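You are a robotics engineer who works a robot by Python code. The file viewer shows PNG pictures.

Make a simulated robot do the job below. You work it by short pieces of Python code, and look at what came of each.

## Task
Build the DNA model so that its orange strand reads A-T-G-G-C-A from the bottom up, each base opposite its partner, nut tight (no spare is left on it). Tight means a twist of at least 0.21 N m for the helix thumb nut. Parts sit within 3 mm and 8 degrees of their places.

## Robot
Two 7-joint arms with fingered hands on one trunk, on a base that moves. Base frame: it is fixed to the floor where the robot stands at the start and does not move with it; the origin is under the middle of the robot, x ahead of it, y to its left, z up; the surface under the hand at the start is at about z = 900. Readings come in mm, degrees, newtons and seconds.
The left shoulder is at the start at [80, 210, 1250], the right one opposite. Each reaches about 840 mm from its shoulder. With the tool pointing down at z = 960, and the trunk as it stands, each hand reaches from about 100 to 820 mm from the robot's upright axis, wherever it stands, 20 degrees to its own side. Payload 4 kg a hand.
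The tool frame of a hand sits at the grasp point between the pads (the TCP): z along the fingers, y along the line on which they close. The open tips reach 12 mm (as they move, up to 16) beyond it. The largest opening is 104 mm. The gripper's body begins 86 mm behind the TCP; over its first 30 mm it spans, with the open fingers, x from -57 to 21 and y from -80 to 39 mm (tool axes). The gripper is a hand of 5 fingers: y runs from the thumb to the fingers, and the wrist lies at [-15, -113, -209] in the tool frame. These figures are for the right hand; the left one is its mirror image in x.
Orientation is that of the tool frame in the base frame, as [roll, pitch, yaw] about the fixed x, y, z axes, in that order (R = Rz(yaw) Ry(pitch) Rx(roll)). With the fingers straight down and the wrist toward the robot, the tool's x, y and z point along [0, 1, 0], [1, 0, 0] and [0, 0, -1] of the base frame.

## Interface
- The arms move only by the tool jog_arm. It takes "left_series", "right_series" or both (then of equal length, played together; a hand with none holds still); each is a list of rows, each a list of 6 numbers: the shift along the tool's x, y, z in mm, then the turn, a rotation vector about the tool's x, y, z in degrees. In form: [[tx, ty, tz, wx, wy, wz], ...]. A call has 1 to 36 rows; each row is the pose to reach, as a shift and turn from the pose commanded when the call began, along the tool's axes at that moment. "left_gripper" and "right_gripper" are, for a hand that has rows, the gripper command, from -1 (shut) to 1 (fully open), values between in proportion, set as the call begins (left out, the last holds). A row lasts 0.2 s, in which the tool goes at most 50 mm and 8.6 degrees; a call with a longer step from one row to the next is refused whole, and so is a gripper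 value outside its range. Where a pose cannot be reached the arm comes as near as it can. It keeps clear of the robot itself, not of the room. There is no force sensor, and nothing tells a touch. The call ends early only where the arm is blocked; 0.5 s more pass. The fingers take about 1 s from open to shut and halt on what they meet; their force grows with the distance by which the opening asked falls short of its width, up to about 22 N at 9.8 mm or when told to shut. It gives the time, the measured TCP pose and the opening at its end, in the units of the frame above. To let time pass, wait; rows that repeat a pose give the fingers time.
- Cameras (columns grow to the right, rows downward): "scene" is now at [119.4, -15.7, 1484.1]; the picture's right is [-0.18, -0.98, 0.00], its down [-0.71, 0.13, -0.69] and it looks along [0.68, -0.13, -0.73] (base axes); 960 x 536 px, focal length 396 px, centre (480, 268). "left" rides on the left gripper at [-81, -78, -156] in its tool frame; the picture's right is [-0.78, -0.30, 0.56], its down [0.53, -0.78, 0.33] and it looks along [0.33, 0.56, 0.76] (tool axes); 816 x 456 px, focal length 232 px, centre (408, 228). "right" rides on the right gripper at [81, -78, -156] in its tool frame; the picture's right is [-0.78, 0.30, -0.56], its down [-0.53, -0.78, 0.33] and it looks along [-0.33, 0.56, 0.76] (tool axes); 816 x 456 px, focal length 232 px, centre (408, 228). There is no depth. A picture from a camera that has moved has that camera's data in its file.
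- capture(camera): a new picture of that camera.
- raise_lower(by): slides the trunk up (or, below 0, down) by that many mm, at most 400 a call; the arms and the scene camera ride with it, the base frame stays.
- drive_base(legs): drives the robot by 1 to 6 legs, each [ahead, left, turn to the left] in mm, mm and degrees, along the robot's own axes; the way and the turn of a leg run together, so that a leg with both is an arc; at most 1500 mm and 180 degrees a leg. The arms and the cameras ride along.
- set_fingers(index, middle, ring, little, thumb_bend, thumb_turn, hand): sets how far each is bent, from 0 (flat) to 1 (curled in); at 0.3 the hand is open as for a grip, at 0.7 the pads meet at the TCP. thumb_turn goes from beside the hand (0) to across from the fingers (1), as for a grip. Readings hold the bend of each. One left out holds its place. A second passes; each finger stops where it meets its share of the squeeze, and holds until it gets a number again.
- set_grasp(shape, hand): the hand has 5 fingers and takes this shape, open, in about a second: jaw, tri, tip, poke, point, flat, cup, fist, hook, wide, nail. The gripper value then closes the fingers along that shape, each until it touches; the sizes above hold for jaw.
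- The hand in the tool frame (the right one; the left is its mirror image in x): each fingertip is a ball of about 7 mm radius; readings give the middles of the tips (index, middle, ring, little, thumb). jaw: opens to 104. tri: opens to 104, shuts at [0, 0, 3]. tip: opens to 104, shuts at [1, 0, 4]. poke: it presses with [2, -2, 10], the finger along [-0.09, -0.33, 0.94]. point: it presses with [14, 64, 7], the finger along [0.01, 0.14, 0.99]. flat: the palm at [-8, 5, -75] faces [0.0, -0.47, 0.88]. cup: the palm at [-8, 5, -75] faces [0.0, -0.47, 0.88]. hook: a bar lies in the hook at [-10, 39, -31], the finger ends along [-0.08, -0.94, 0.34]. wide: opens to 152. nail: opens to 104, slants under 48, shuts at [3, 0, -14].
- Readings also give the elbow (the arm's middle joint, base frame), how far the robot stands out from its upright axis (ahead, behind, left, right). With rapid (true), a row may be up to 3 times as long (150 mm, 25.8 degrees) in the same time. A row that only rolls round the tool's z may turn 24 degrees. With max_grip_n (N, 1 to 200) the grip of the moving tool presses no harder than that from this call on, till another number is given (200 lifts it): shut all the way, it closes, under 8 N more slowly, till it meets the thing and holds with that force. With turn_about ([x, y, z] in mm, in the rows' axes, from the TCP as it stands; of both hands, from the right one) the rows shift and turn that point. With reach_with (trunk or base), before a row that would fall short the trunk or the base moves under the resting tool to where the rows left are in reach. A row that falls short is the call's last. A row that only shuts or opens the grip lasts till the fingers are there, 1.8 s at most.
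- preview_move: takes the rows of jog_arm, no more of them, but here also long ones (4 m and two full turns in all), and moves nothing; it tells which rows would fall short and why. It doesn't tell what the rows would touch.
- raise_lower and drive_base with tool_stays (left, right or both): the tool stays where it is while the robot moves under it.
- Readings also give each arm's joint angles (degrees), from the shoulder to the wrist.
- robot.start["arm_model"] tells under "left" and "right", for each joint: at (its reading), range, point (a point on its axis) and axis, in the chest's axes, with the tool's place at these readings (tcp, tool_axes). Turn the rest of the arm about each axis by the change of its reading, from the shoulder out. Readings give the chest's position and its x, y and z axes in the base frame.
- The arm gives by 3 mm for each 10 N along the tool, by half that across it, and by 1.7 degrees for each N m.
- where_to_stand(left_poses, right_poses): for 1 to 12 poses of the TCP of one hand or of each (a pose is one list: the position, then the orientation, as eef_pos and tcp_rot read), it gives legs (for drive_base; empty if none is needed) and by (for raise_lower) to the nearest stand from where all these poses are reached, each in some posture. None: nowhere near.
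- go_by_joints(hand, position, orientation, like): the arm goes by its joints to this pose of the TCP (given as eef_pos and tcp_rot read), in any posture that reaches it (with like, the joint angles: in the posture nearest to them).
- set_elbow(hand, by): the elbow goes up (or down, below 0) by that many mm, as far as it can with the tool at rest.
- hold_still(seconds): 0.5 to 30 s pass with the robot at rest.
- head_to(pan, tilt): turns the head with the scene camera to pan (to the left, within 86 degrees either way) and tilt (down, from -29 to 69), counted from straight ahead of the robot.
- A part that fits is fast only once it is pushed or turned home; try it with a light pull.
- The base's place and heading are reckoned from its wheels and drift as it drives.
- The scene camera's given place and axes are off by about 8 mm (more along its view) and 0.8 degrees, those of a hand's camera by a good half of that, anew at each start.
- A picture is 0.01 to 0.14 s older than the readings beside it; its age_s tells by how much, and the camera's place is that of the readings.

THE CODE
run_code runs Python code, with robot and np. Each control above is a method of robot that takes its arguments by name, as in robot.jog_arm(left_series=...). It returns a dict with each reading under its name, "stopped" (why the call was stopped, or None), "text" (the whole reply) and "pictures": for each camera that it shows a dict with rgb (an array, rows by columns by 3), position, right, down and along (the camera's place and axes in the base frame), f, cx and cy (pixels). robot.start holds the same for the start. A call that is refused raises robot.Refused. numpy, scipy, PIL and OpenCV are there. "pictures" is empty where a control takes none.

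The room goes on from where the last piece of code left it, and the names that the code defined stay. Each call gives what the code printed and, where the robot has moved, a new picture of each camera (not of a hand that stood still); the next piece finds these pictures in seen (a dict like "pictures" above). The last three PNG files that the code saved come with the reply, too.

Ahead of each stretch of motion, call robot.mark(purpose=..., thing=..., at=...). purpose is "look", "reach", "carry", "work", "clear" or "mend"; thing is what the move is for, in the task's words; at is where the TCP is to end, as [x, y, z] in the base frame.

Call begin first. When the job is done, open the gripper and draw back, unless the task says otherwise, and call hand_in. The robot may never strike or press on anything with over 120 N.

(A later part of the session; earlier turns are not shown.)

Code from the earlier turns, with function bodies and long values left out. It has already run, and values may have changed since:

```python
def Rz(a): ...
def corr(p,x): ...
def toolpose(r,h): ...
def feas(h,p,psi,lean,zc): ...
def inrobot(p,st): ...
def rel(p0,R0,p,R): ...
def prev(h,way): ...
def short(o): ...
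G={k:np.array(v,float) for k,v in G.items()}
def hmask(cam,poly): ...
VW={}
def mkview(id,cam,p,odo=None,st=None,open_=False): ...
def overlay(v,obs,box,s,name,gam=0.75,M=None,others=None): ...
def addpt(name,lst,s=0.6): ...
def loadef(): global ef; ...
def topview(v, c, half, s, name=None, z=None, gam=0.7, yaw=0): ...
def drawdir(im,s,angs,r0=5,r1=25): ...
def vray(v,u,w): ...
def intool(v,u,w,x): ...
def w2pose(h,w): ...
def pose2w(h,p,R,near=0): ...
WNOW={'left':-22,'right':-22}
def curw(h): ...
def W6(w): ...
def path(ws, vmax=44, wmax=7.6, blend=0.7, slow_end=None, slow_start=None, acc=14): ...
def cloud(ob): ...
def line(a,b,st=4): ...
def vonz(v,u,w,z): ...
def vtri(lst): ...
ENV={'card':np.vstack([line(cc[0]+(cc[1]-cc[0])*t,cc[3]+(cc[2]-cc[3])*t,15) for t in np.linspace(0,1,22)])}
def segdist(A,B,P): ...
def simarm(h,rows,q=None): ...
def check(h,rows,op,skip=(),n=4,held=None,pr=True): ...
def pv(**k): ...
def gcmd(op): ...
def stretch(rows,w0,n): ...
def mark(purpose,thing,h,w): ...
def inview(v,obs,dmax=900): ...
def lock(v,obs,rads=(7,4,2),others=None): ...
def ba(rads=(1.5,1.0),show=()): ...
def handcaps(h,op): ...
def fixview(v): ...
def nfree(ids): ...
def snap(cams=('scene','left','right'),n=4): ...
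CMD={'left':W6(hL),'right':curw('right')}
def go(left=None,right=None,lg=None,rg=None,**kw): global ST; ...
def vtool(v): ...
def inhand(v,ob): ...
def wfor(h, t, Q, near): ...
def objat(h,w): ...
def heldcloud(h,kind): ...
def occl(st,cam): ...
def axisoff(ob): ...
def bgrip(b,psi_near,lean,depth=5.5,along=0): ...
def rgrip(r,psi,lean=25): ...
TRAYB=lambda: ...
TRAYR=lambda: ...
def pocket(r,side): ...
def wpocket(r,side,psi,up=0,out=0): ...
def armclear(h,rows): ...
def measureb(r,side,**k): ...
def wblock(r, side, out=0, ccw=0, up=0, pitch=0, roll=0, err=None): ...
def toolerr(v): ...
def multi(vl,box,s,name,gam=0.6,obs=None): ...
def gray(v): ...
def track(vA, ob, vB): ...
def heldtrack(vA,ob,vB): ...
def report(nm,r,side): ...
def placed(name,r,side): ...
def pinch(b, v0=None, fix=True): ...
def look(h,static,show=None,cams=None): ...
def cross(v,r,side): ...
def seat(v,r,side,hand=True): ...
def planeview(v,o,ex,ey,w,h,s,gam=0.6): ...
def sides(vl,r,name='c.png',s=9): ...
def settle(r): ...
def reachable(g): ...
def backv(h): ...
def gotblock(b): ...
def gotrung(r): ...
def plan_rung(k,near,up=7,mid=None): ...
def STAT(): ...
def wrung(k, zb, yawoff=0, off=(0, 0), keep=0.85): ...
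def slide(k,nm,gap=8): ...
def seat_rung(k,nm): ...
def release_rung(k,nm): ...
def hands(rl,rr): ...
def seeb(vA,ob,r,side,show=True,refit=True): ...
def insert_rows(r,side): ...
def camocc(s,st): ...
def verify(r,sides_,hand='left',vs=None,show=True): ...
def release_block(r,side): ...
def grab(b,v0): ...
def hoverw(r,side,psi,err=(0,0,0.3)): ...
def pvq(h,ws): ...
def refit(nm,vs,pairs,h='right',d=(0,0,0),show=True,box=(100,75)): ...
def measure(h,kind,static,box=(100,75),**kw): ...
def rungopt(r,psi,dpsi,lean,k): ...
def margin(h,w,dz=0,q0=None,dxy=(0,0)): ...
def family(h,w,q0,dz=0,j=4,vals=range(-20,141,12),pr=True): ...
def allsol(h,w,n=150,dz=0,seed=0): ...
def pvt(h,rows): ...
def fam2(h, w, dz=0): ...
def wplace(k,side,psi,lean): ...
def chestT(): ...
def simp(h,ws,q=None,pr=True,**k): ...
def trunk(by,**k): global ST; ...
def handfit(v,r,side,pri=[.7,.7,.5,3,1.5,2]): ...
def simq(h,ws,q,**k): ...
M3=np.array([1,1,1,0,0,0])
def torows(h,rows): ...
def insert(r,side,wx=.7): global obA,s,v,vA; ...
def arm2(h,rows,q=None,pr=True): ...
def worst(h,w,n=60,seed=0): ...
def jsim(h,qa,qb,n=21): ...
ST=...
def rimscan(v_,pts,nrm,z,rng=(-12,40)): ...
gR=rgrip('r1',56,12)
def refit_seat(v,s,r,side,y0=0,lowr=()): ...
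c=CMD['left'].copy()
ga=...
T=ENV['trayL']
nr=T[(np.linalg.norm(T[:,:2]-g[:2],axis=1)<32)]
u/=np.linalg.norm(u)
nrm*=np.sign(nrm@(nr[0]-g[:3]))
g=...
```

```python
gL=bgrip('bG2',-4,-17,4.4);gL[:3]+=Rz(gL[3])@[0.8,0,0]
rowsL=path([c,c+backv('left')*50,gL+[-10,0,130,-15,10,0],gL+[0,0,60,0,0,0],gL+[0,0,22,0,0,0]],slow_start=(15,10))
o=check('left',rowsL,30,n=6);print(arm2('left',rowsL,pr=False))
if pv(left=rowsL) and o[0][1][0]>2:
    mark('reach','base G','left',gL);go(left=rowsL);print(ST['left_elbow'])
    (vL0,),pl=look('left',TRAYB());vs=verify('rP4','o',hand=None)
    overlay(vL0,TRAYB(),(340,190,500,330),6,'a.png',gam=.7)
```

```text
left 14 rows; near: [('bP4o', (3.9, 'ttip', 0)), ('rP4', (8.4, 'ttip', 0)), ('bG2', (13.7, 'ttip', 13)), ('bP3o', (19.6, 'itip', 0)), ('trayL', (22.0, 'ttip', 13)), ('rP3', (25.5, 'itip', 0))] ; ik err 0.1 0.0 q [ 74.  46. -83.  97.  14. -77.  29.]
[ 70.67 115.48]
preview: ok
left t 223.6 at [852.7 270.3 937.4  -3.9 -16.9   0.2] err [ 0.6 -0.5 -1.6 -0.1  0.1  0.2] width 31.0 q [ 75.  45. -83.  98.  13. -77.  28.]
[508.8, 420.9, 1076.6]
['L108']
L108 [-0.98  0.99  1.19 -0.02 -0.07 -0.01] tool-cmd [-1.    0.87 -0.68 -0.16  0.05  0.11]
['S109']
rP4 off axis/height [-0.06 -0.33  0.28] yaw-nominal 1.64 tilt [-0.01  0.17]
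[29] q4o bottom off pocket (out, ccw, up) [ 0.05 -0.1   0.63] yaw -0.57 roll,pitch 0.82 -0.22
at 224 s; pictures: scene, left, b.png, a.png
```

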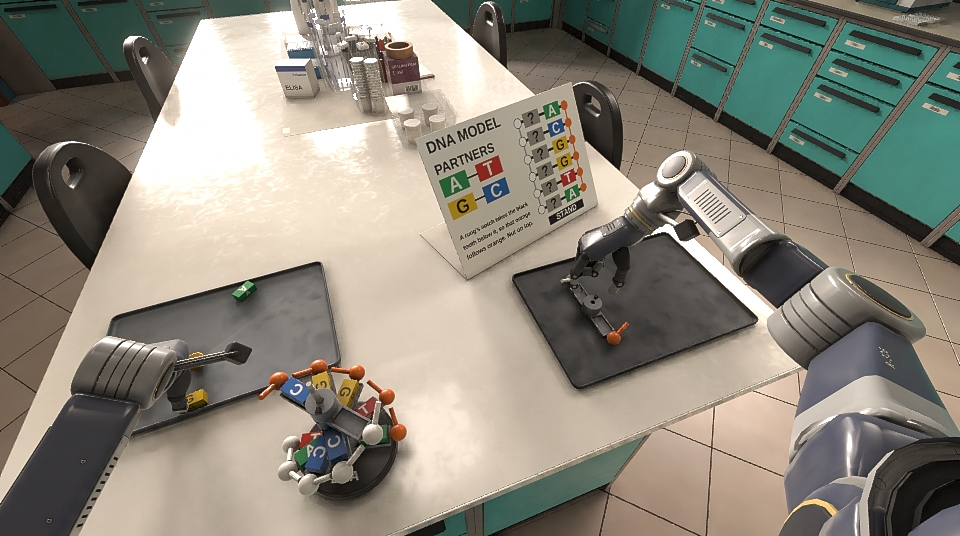

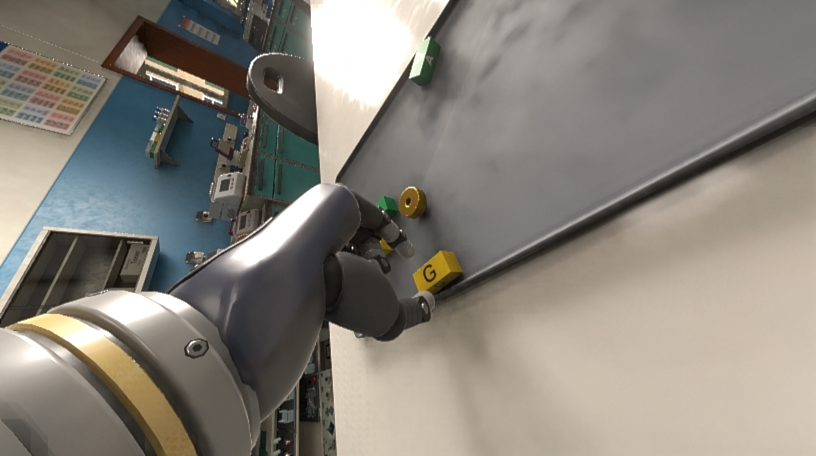

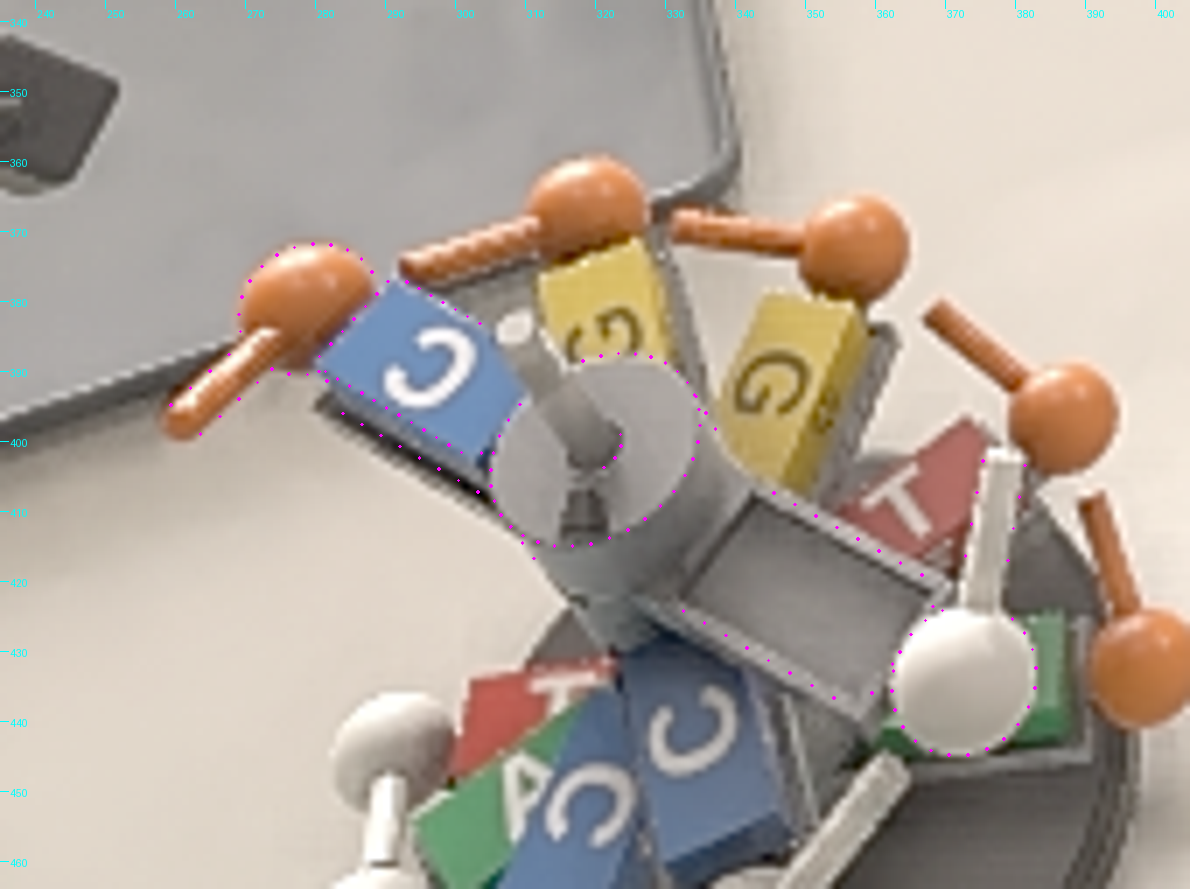

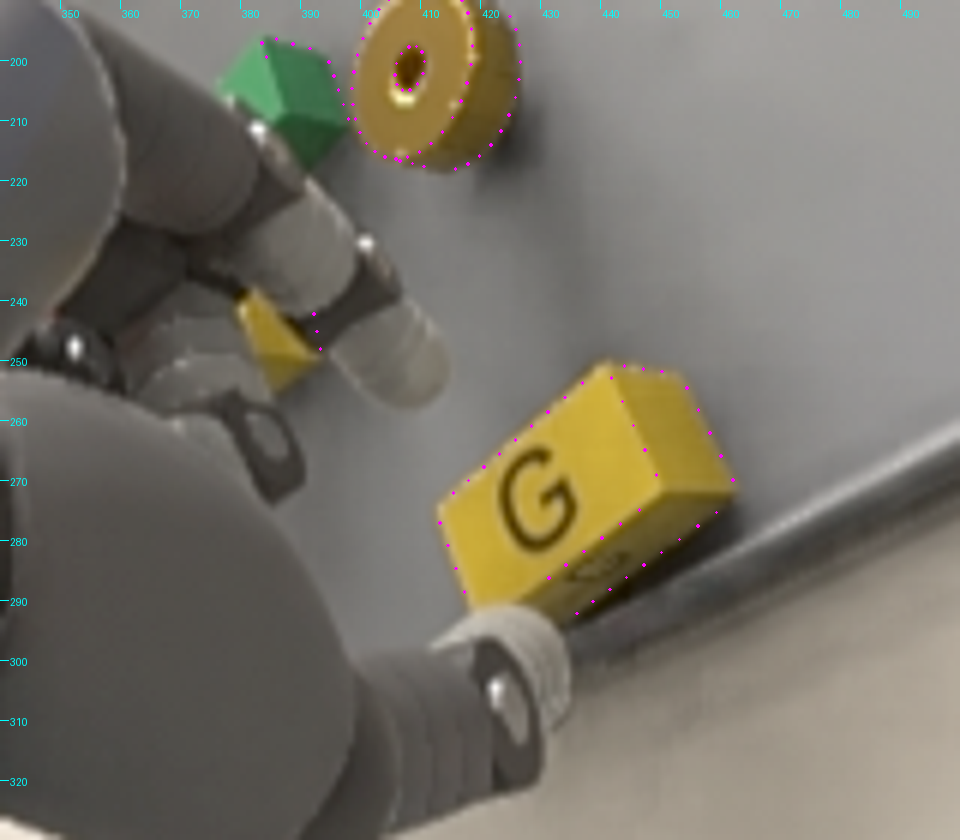

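```python
tl=gL-toolerr(vL0)*M3*[.9,.9,.5,0,0,0]
go(left=path([CMD['left'],tl+[0,0,14,0,0,0],tl],slow_end=(14,5),vmax=10),lg=gcmd(26))
(vL0,),pl=look('left',TRAYB());print('L off',pose2w('left',*vtool(vL0),WNOW['left'])-gL)
vA,obA=grab('bG2',vL0)
wP=hoverw('rP4','w',-60,err=(0,0,0.5));c=CMD['left'].copy()
wp=[[790,160,1095,-25,-17,0],[700,15,1114,-45,-17,0],[622,22,1110,-57,-20,0]]
rows=path([c,c+[0,0,60,0,0,0]]+wp+[wP+[-2,-3,32,0,0,0],wP],slow_start=(10,10),slow_end=(22,8))
o=check('left',rows,20,held=heldcloud('left','b'),n=7);print(arm2('left',rows,pr=False));simq('left',rows,None);pv(left=np.vstack([rows,wP+[0,0,-12,0,5,0]]))
```

```text
left t 224.6 at [853.1 271.7 917.4  -3.9 -16.9   0.2] err [ 0.1  1.7  0.  -0.1  0.1  0.2] width 27.8 q [ 76.  43. -84.  96.  11. -74.  29.]
['L110']
L110 [-0.46 -0.11  1.03 -0.08 -0.1  -0.02] tool-cmd [-0.4   1.44  0.79 -0.16  0.09  0.08]
L off [ 0.5   0.66  1.13 -0.16  0.09  0.08]
left t 225.2 at [851.9 271.3 916.8  -3.9 -16.9   0.2] err [-0.5  2.   0.7 -0.1  0.1  0.2] width 25.2 q [ 76.  43. -84.  96.  11. -74.  29.]
left t 226.5 at [851.4 269.7 918.7  -4.  -16.9   0.3] err [-1.   0.4  2.6 -0.2  0.1  0.3] width 14.7 q [ 76.  43. -84.  96.  11. -74.  29.]
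['L111']
L111 [-0.27  0.76 -0.19 -0.03 -0.01  0.09] tool-cmd [-1.14  1.04  1.53 -0.08  0.05  0.25]
edges 26 median px 0.083
bHL111 [851.32 270.87 921.67  84.14   0.53   0.44] moved [-0.02 -0.03  0.21 -2.04] sd [0.22 0.23 0.29 0.59 0.54 0.54]
grip point in block frame [-0.56 -0.1  -4.04] [-1.6, 13.9, 4.2] [1.4, -15.4, 2.2]
hover [ 607.62   52.64 1062.82  -57.23  -21.45   -0.39]
left 18 rows; near: [('held-rP4', (3.8, '', 17)), ('trayL', (6.7, 'ttip', 0)), ('rP4', (7.3, 'idx', 17)), ('held-trayL', (9.2, '', 0)), ('held-rP3', (10.9, '', 17)), ('table', (11.8, 'itip', 0)), ('s', (16.3, 'lit', 17))] ; ik err 0.1 0.0 q [  41.   59.  -89.  142.   26. -106.   37.]
[ 61.32 108.6 ]
  n 15 err 0.0 marg 3.1 min|q6| 76 max step 8 end [  41.   58.  -89.  142.   26. -106.   37.] [ 633.  344. 1132.]
preview: ok
at 227 s; pictures: scene, left, a.png
```

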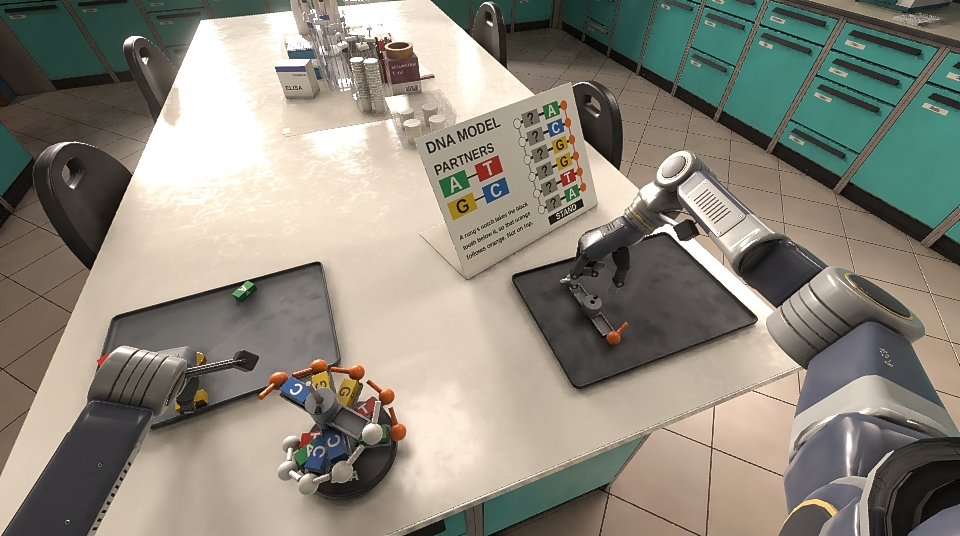

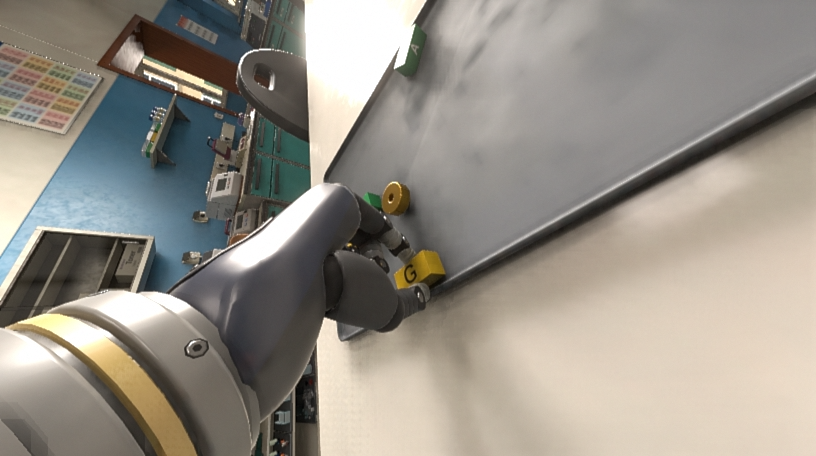

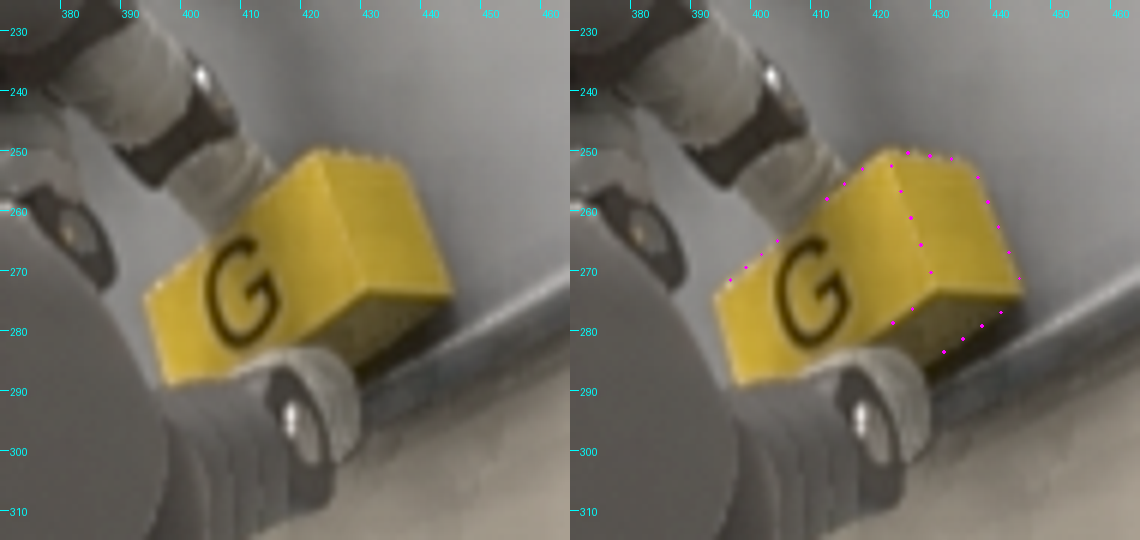

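```python
mark('carry','base G','left',wP);go(left=rows);print(ST['left_elbow'])
v=seeb(vA,obA,'rP4','w');s=cross(v,'rP4','w')
```

```text
left t 230.6 at [ 607.8   52.1 1062.6  -57.2  -21.3   -0.4] err [ 0.2 -0.6 -0.3 -0.   0.1  0. ] width 14.8 q [ 40.  78. -95. 142.  36. -97.  55.]
[673.8, 349.0, 1230.8]
['L112']
letter shift px [ 0.04 -1.28] turn 3.2 scale -0.043 match 0.868 -> tool [-0.22  1.11  0.37]
n [-1.   -1.17  0.16 -0.03  0.18 -0.17] tool-cmd [-0.91 -1.25 -0.82 -0.11  0.34  0.07] rung [-0.18 -0.17] 1.53
bH bottom off pocket (out, ccw, up) [1.7  1.86 7.75] yaw -0.0 roll,pitch 0.05 4.66
['S113']
edges 37 median px 0.157
[12, 25] [0.35 0.12 0.32 0.5  0.64 0.46]
bX bottom off pocket (out, ccw, up) [2.34 1.47 8.02] yaw 0.23 roll,pitch 1.3 3.96
at 231 s; pictures: scene, left, a.png, b.png
```

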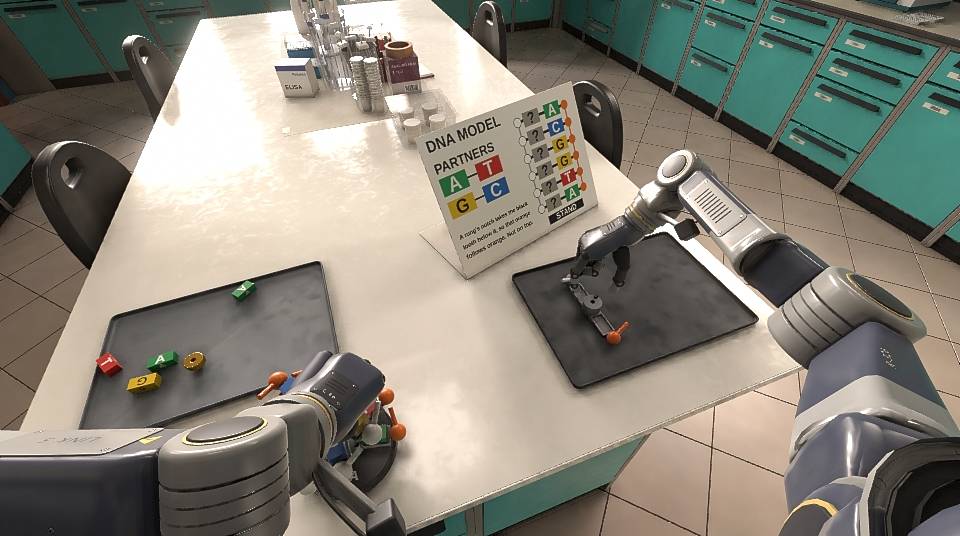

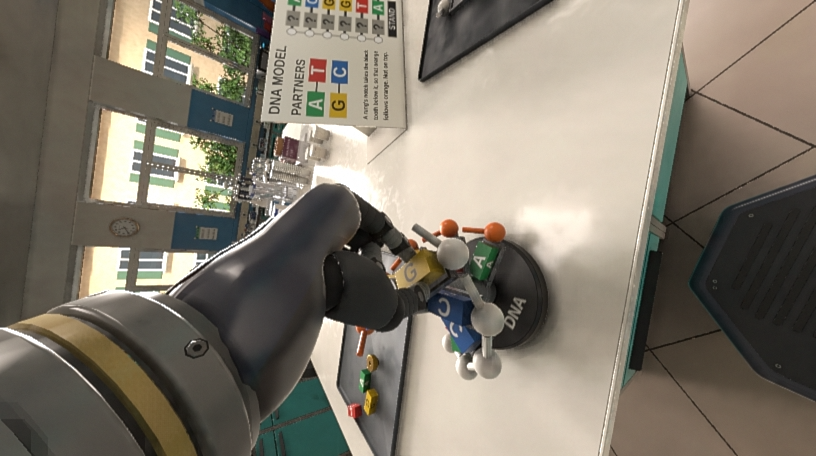

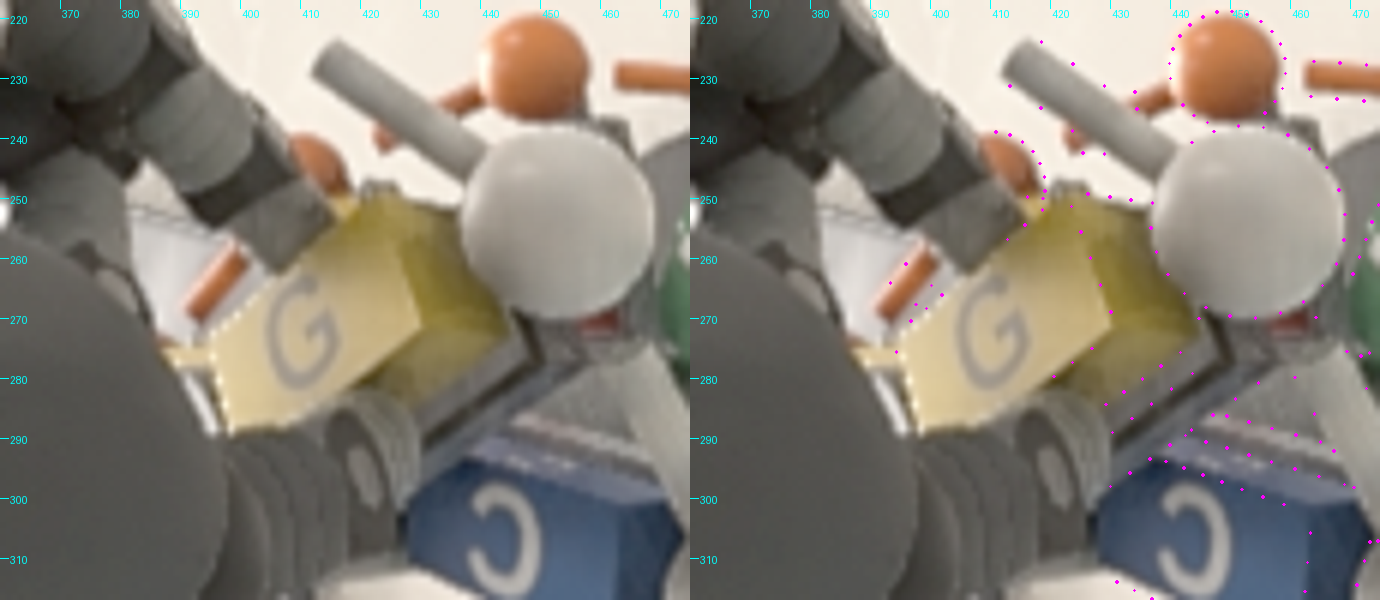

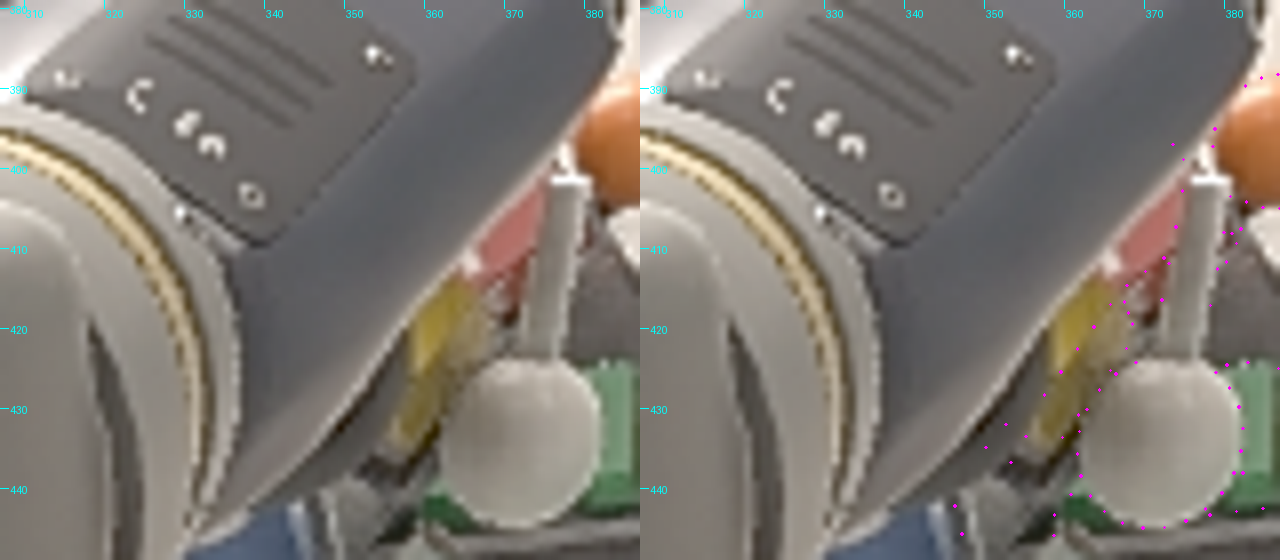

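```python
bX0=G['bX'].copy();handfit(v,'rP4','w')
```

```text
edges 22 median px 0.115
[0.44 0.14 0.36 0.62 0.73 0.58]
bX bottom off pocket (out, ccw, up) [1.53 1.46 7.75] yaw 0.28 roll,pitch 2.12 4.55
at 231 s; pictures: a.png
```

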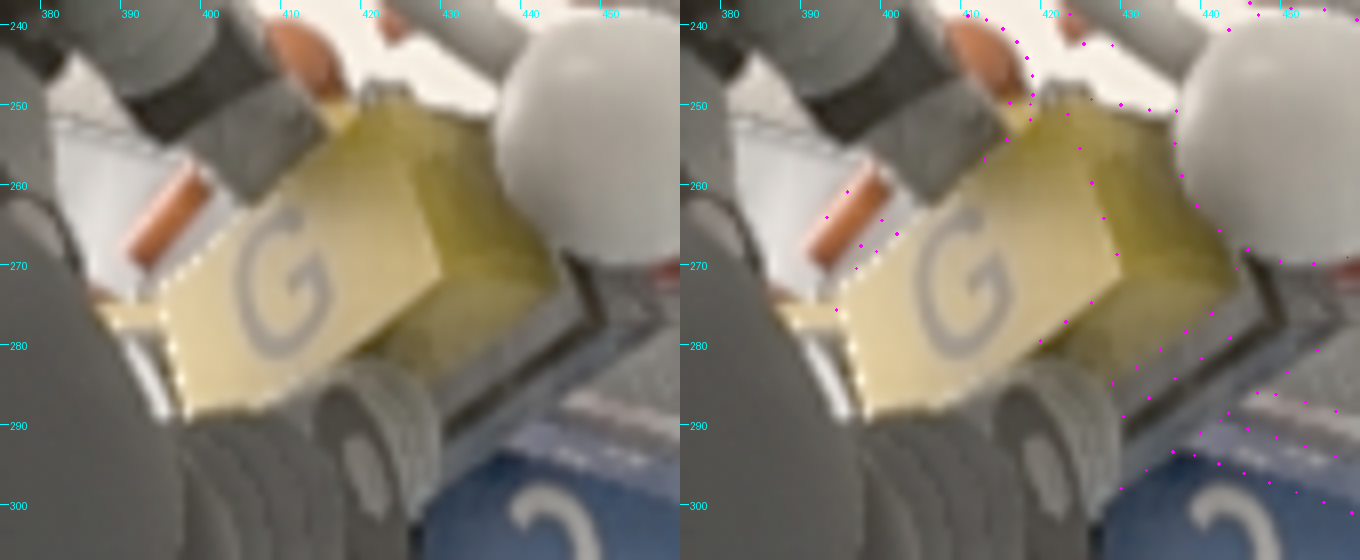

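```python
G['bX']=(G['bX']+bX0)/2;insert('rP4','w',.8)
```

```text
[[ 1.6  3.1 -0.3 -0.3 -0.6 -1.4]
 [ 1.2  2.9 -8.6 -0.1  4.4 -1.2]]
preview: ok
left t 232.3 at [ 609.    54.2 1054.7  -57.1  -17.3   -1.8] err [ 0.2 -1.3  0.5  0.3 -0.2 -0.2] width 15.0 q [ 48.  77. -98. 143.  34. -88.  53.]
['L114']
letter shift px [-0.04  0.02] turn -0.83 scale 0.005 match 0.981 -> tool [ 0.02 -0.01 -0.04]
n [-1.12 -0.3   1.37  0.09  0.03  0.06] tool-cmd [-0.7  -1.09  1.95  0.36 -0.36 -0.09] rung [-0.18 -0.17] 1.53
bH bottom off pocket (out, ccw, up) [-0.13 -0.02  2.02] yaw 0.49 roll,pitch -0.12 0.7
['S115']
rung moved [ 0.04  0.08 -0.43 -0.56 -0.86 -0.09] n [-0.83 -0.06  0.81  0.02  0.06 -0.02]
block bottom in rung frame (out,ccw,up) [-0.52  0.1   1.64] tilt [0.99 0.62 0.  ]
at 232 s; pictures: scene, left, a.png, b.png
```

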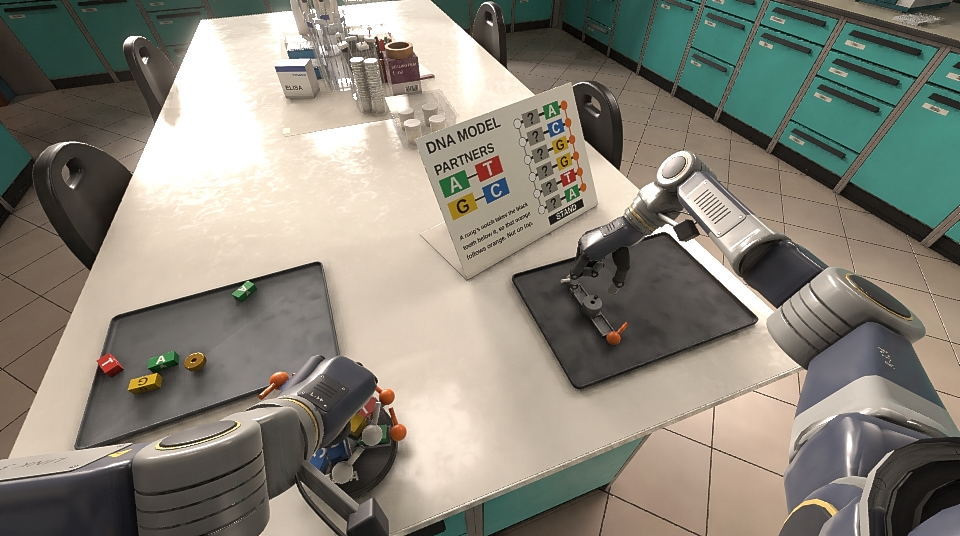

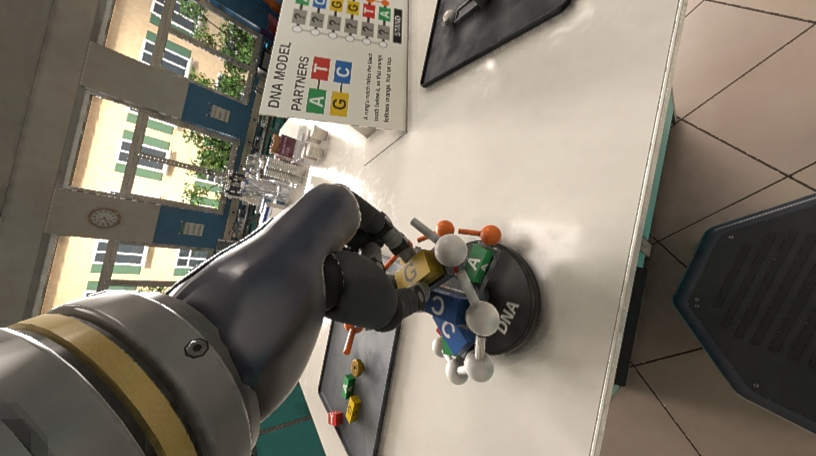

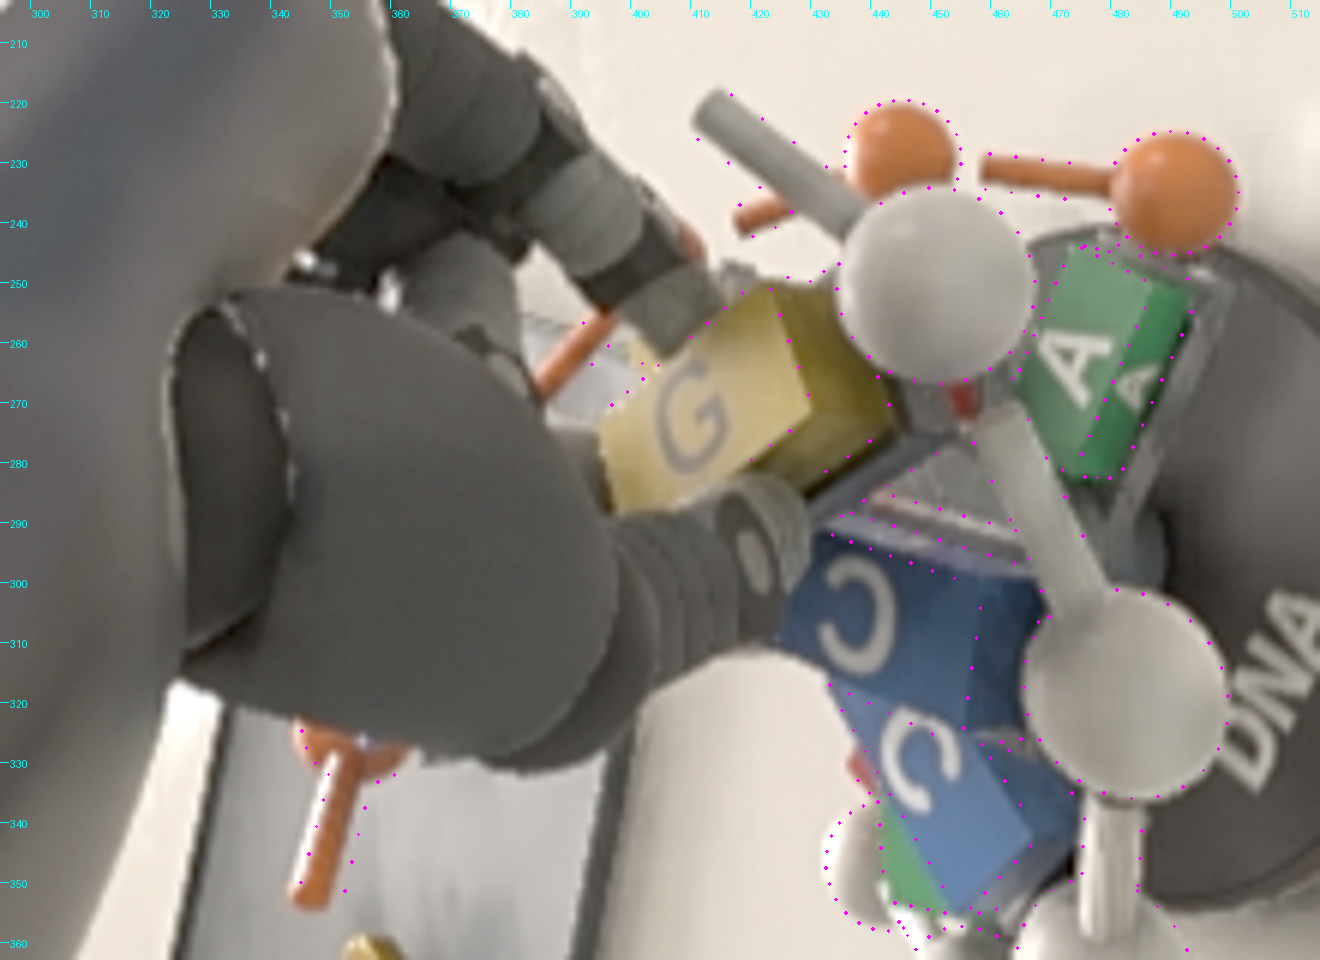

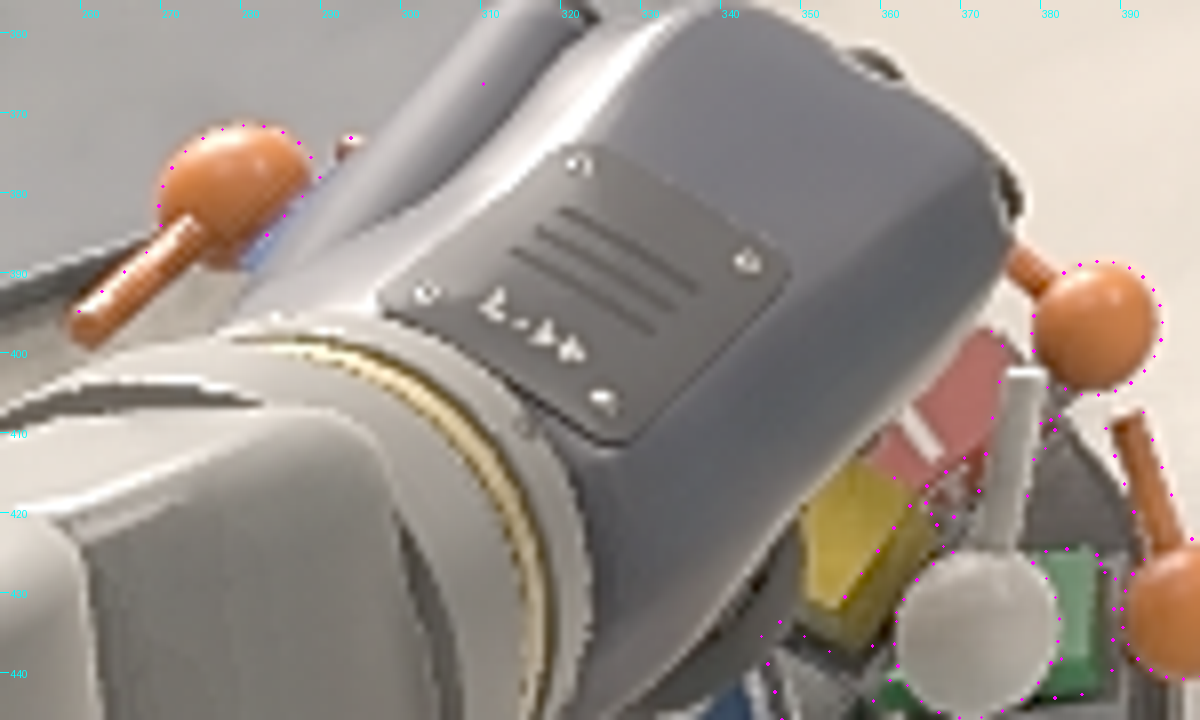

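```python
go(left=[CMD['left']+[-0.2,0,-2.0,0,0,0]])
v=seeb(vA,obA,'rP4','w',show=False,refit=False);s=seat(v,'rP4','w')
```

```text
left t 232.9 at [ 608.2   54.5 1052.5  -57.2  -17.2   -1.8] err [-0.4 -1.1  0.3  0.2 -0.1 -0.2] width 14.6 q [ 48.  76. -99. 143.  34. -88.  53.]
['L116']
letter shift px [-0.45 -0.11] turn -0.52 scale 0.042 match 0.948 -> tool [ 0.14  0.1  -0.41]
n [-0.74 -0.58  0.4   0.1   0.09  0.17] tool-cmd [-0.43 -1.38  1.73  0.47 -0.28 -0.14] rung [-0.18 -0.17] 1.53
bH bottom off pocket (out, ccw, up) [-0.02  0.37  0.2 ] yaw 0.6 roll,pitch -0.18 0.63
['S117']
rung moved [-0.16 -0.58  0.41 -0.91  0.78 -2.27] n [-0.74 -0.5   0.14  0.09 -0.01  0.08]
block bottom in rung frame (out,ccw,up) [0.37 0.37 1.21] tilt [-1.65  0.23  0.  ]
at 233 s; pictures: scene, a.png, b.png
```

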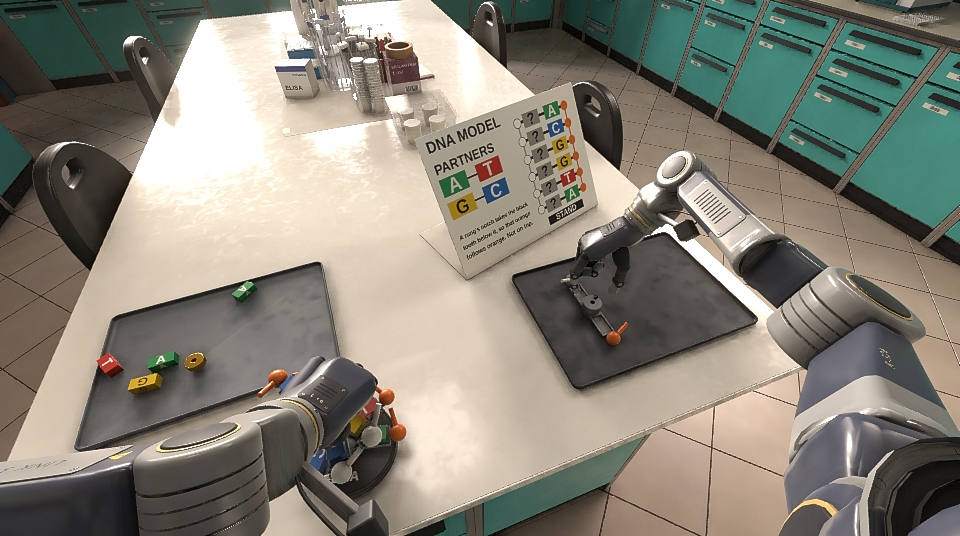

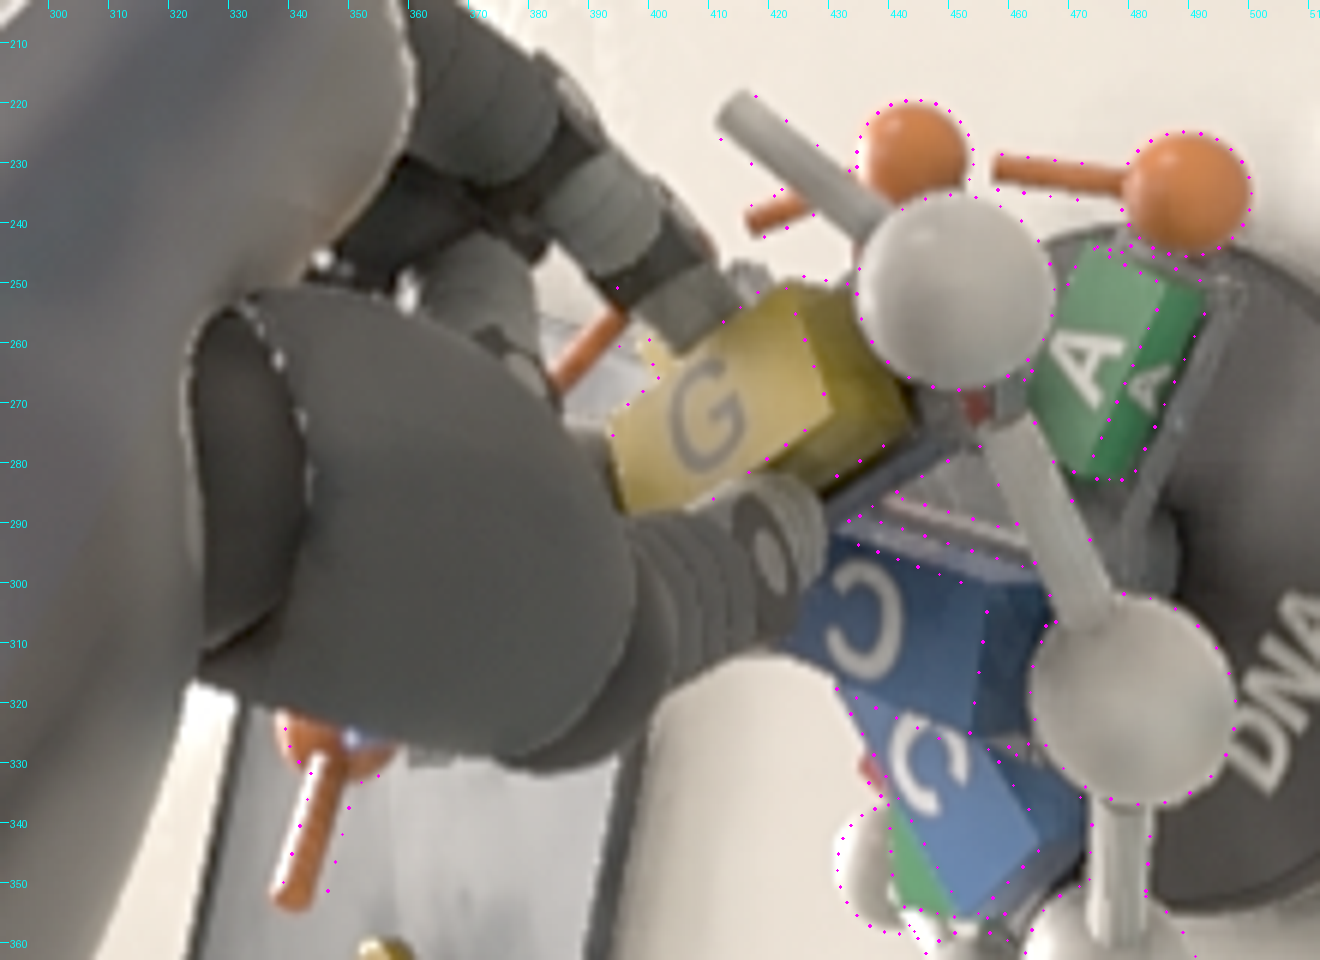

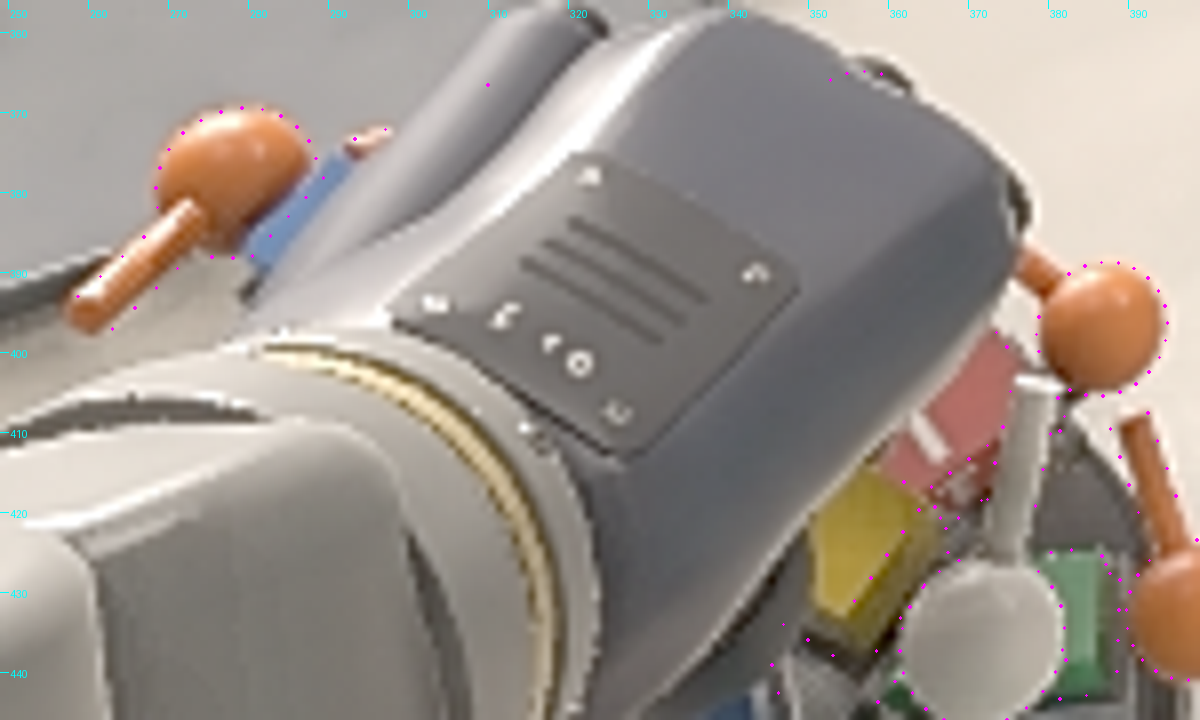

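```python
G['rP4'][3]=G['rX'][3];release_block('rP4','w')
c=CMD['left'].copy();gL=bgrip('bA4',32,6,4.8);print(gL)
rowsL=path([c,c+[-6,-6,42,0,-2,0],[625,18,1112,-55,-17,0],[720,20,1115,-40,-12,0],gL+[-60,-30,70,-15,0,0],gL+[0,0,35,0,0,0],gL+[0,0,-.5,0,0,0]],slow_start=(20,10),slow_end=(15,6))
o=check('left',rowsL,30,n=7);print(arm2('left',rowsL,pr=False));simq('left',rowsL,None)
(vR0,),pr=look('right',TRAYR());tr=gR-toolerr(vR0)*M3*[.9,.9,.6,0,0,0];cr=CMD['right'].copy()
rr_=path([cr,tr+[0,0,22,0,0,0],tr],slow_end=(15,6));rowsR=np.vstack([[cr]*(len(rowsL)-len(rr_)),rr_]);pv(left=rowsL,right=rowsR)
overlay(vR0,TRAYR(),(260,200,480,350),5,'b.png',gam=.6)
```

```text
left t 234.4 at [ 609.    54.6 1053.2  -57.2  -17.3   -1.8] err [ 0.4 -0.9  1.   0.2 -0.2 -0.2] width 29.1 q [ 48.  76. -99. 143.  33. -88.  53.]
[1057.7   153.88  916.45   31.86    6.      0.  ]
left 21 rows; near: [('trayL', (3.8, 'itip', 20)), ('table', (4.5, 'itip', 20)), ('bA4', (4.5, 'ttip', 19)), ('bP4w', (5.2, 'ttip', 0)), ('rP4', (9.2, 'idx', 0)), ('s', (9.2, 'lit', 0)), ('bP3w', (20.8, 'ttip', 0))] ; ik err 0.1 0.0 q [ 22.  70. -73.  24.  34. -55.  71.]
[ 83.14 162.11]
  n 17 err 0.1 marg 4.3 min|q6| 55 max step 14 end [ 22.  70. -73.  24.  34. -55.  71.] [ 678.  260. 1181.]
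['R118']
R118 [-0.13  0.62 -0.13  0.04  0.    0.05] tool-cmd [ 0.52  4.78 -0.74  0.1  -0.08  0.01]
preview: ok
at 234 s; pictures: scene, left, b.png
```

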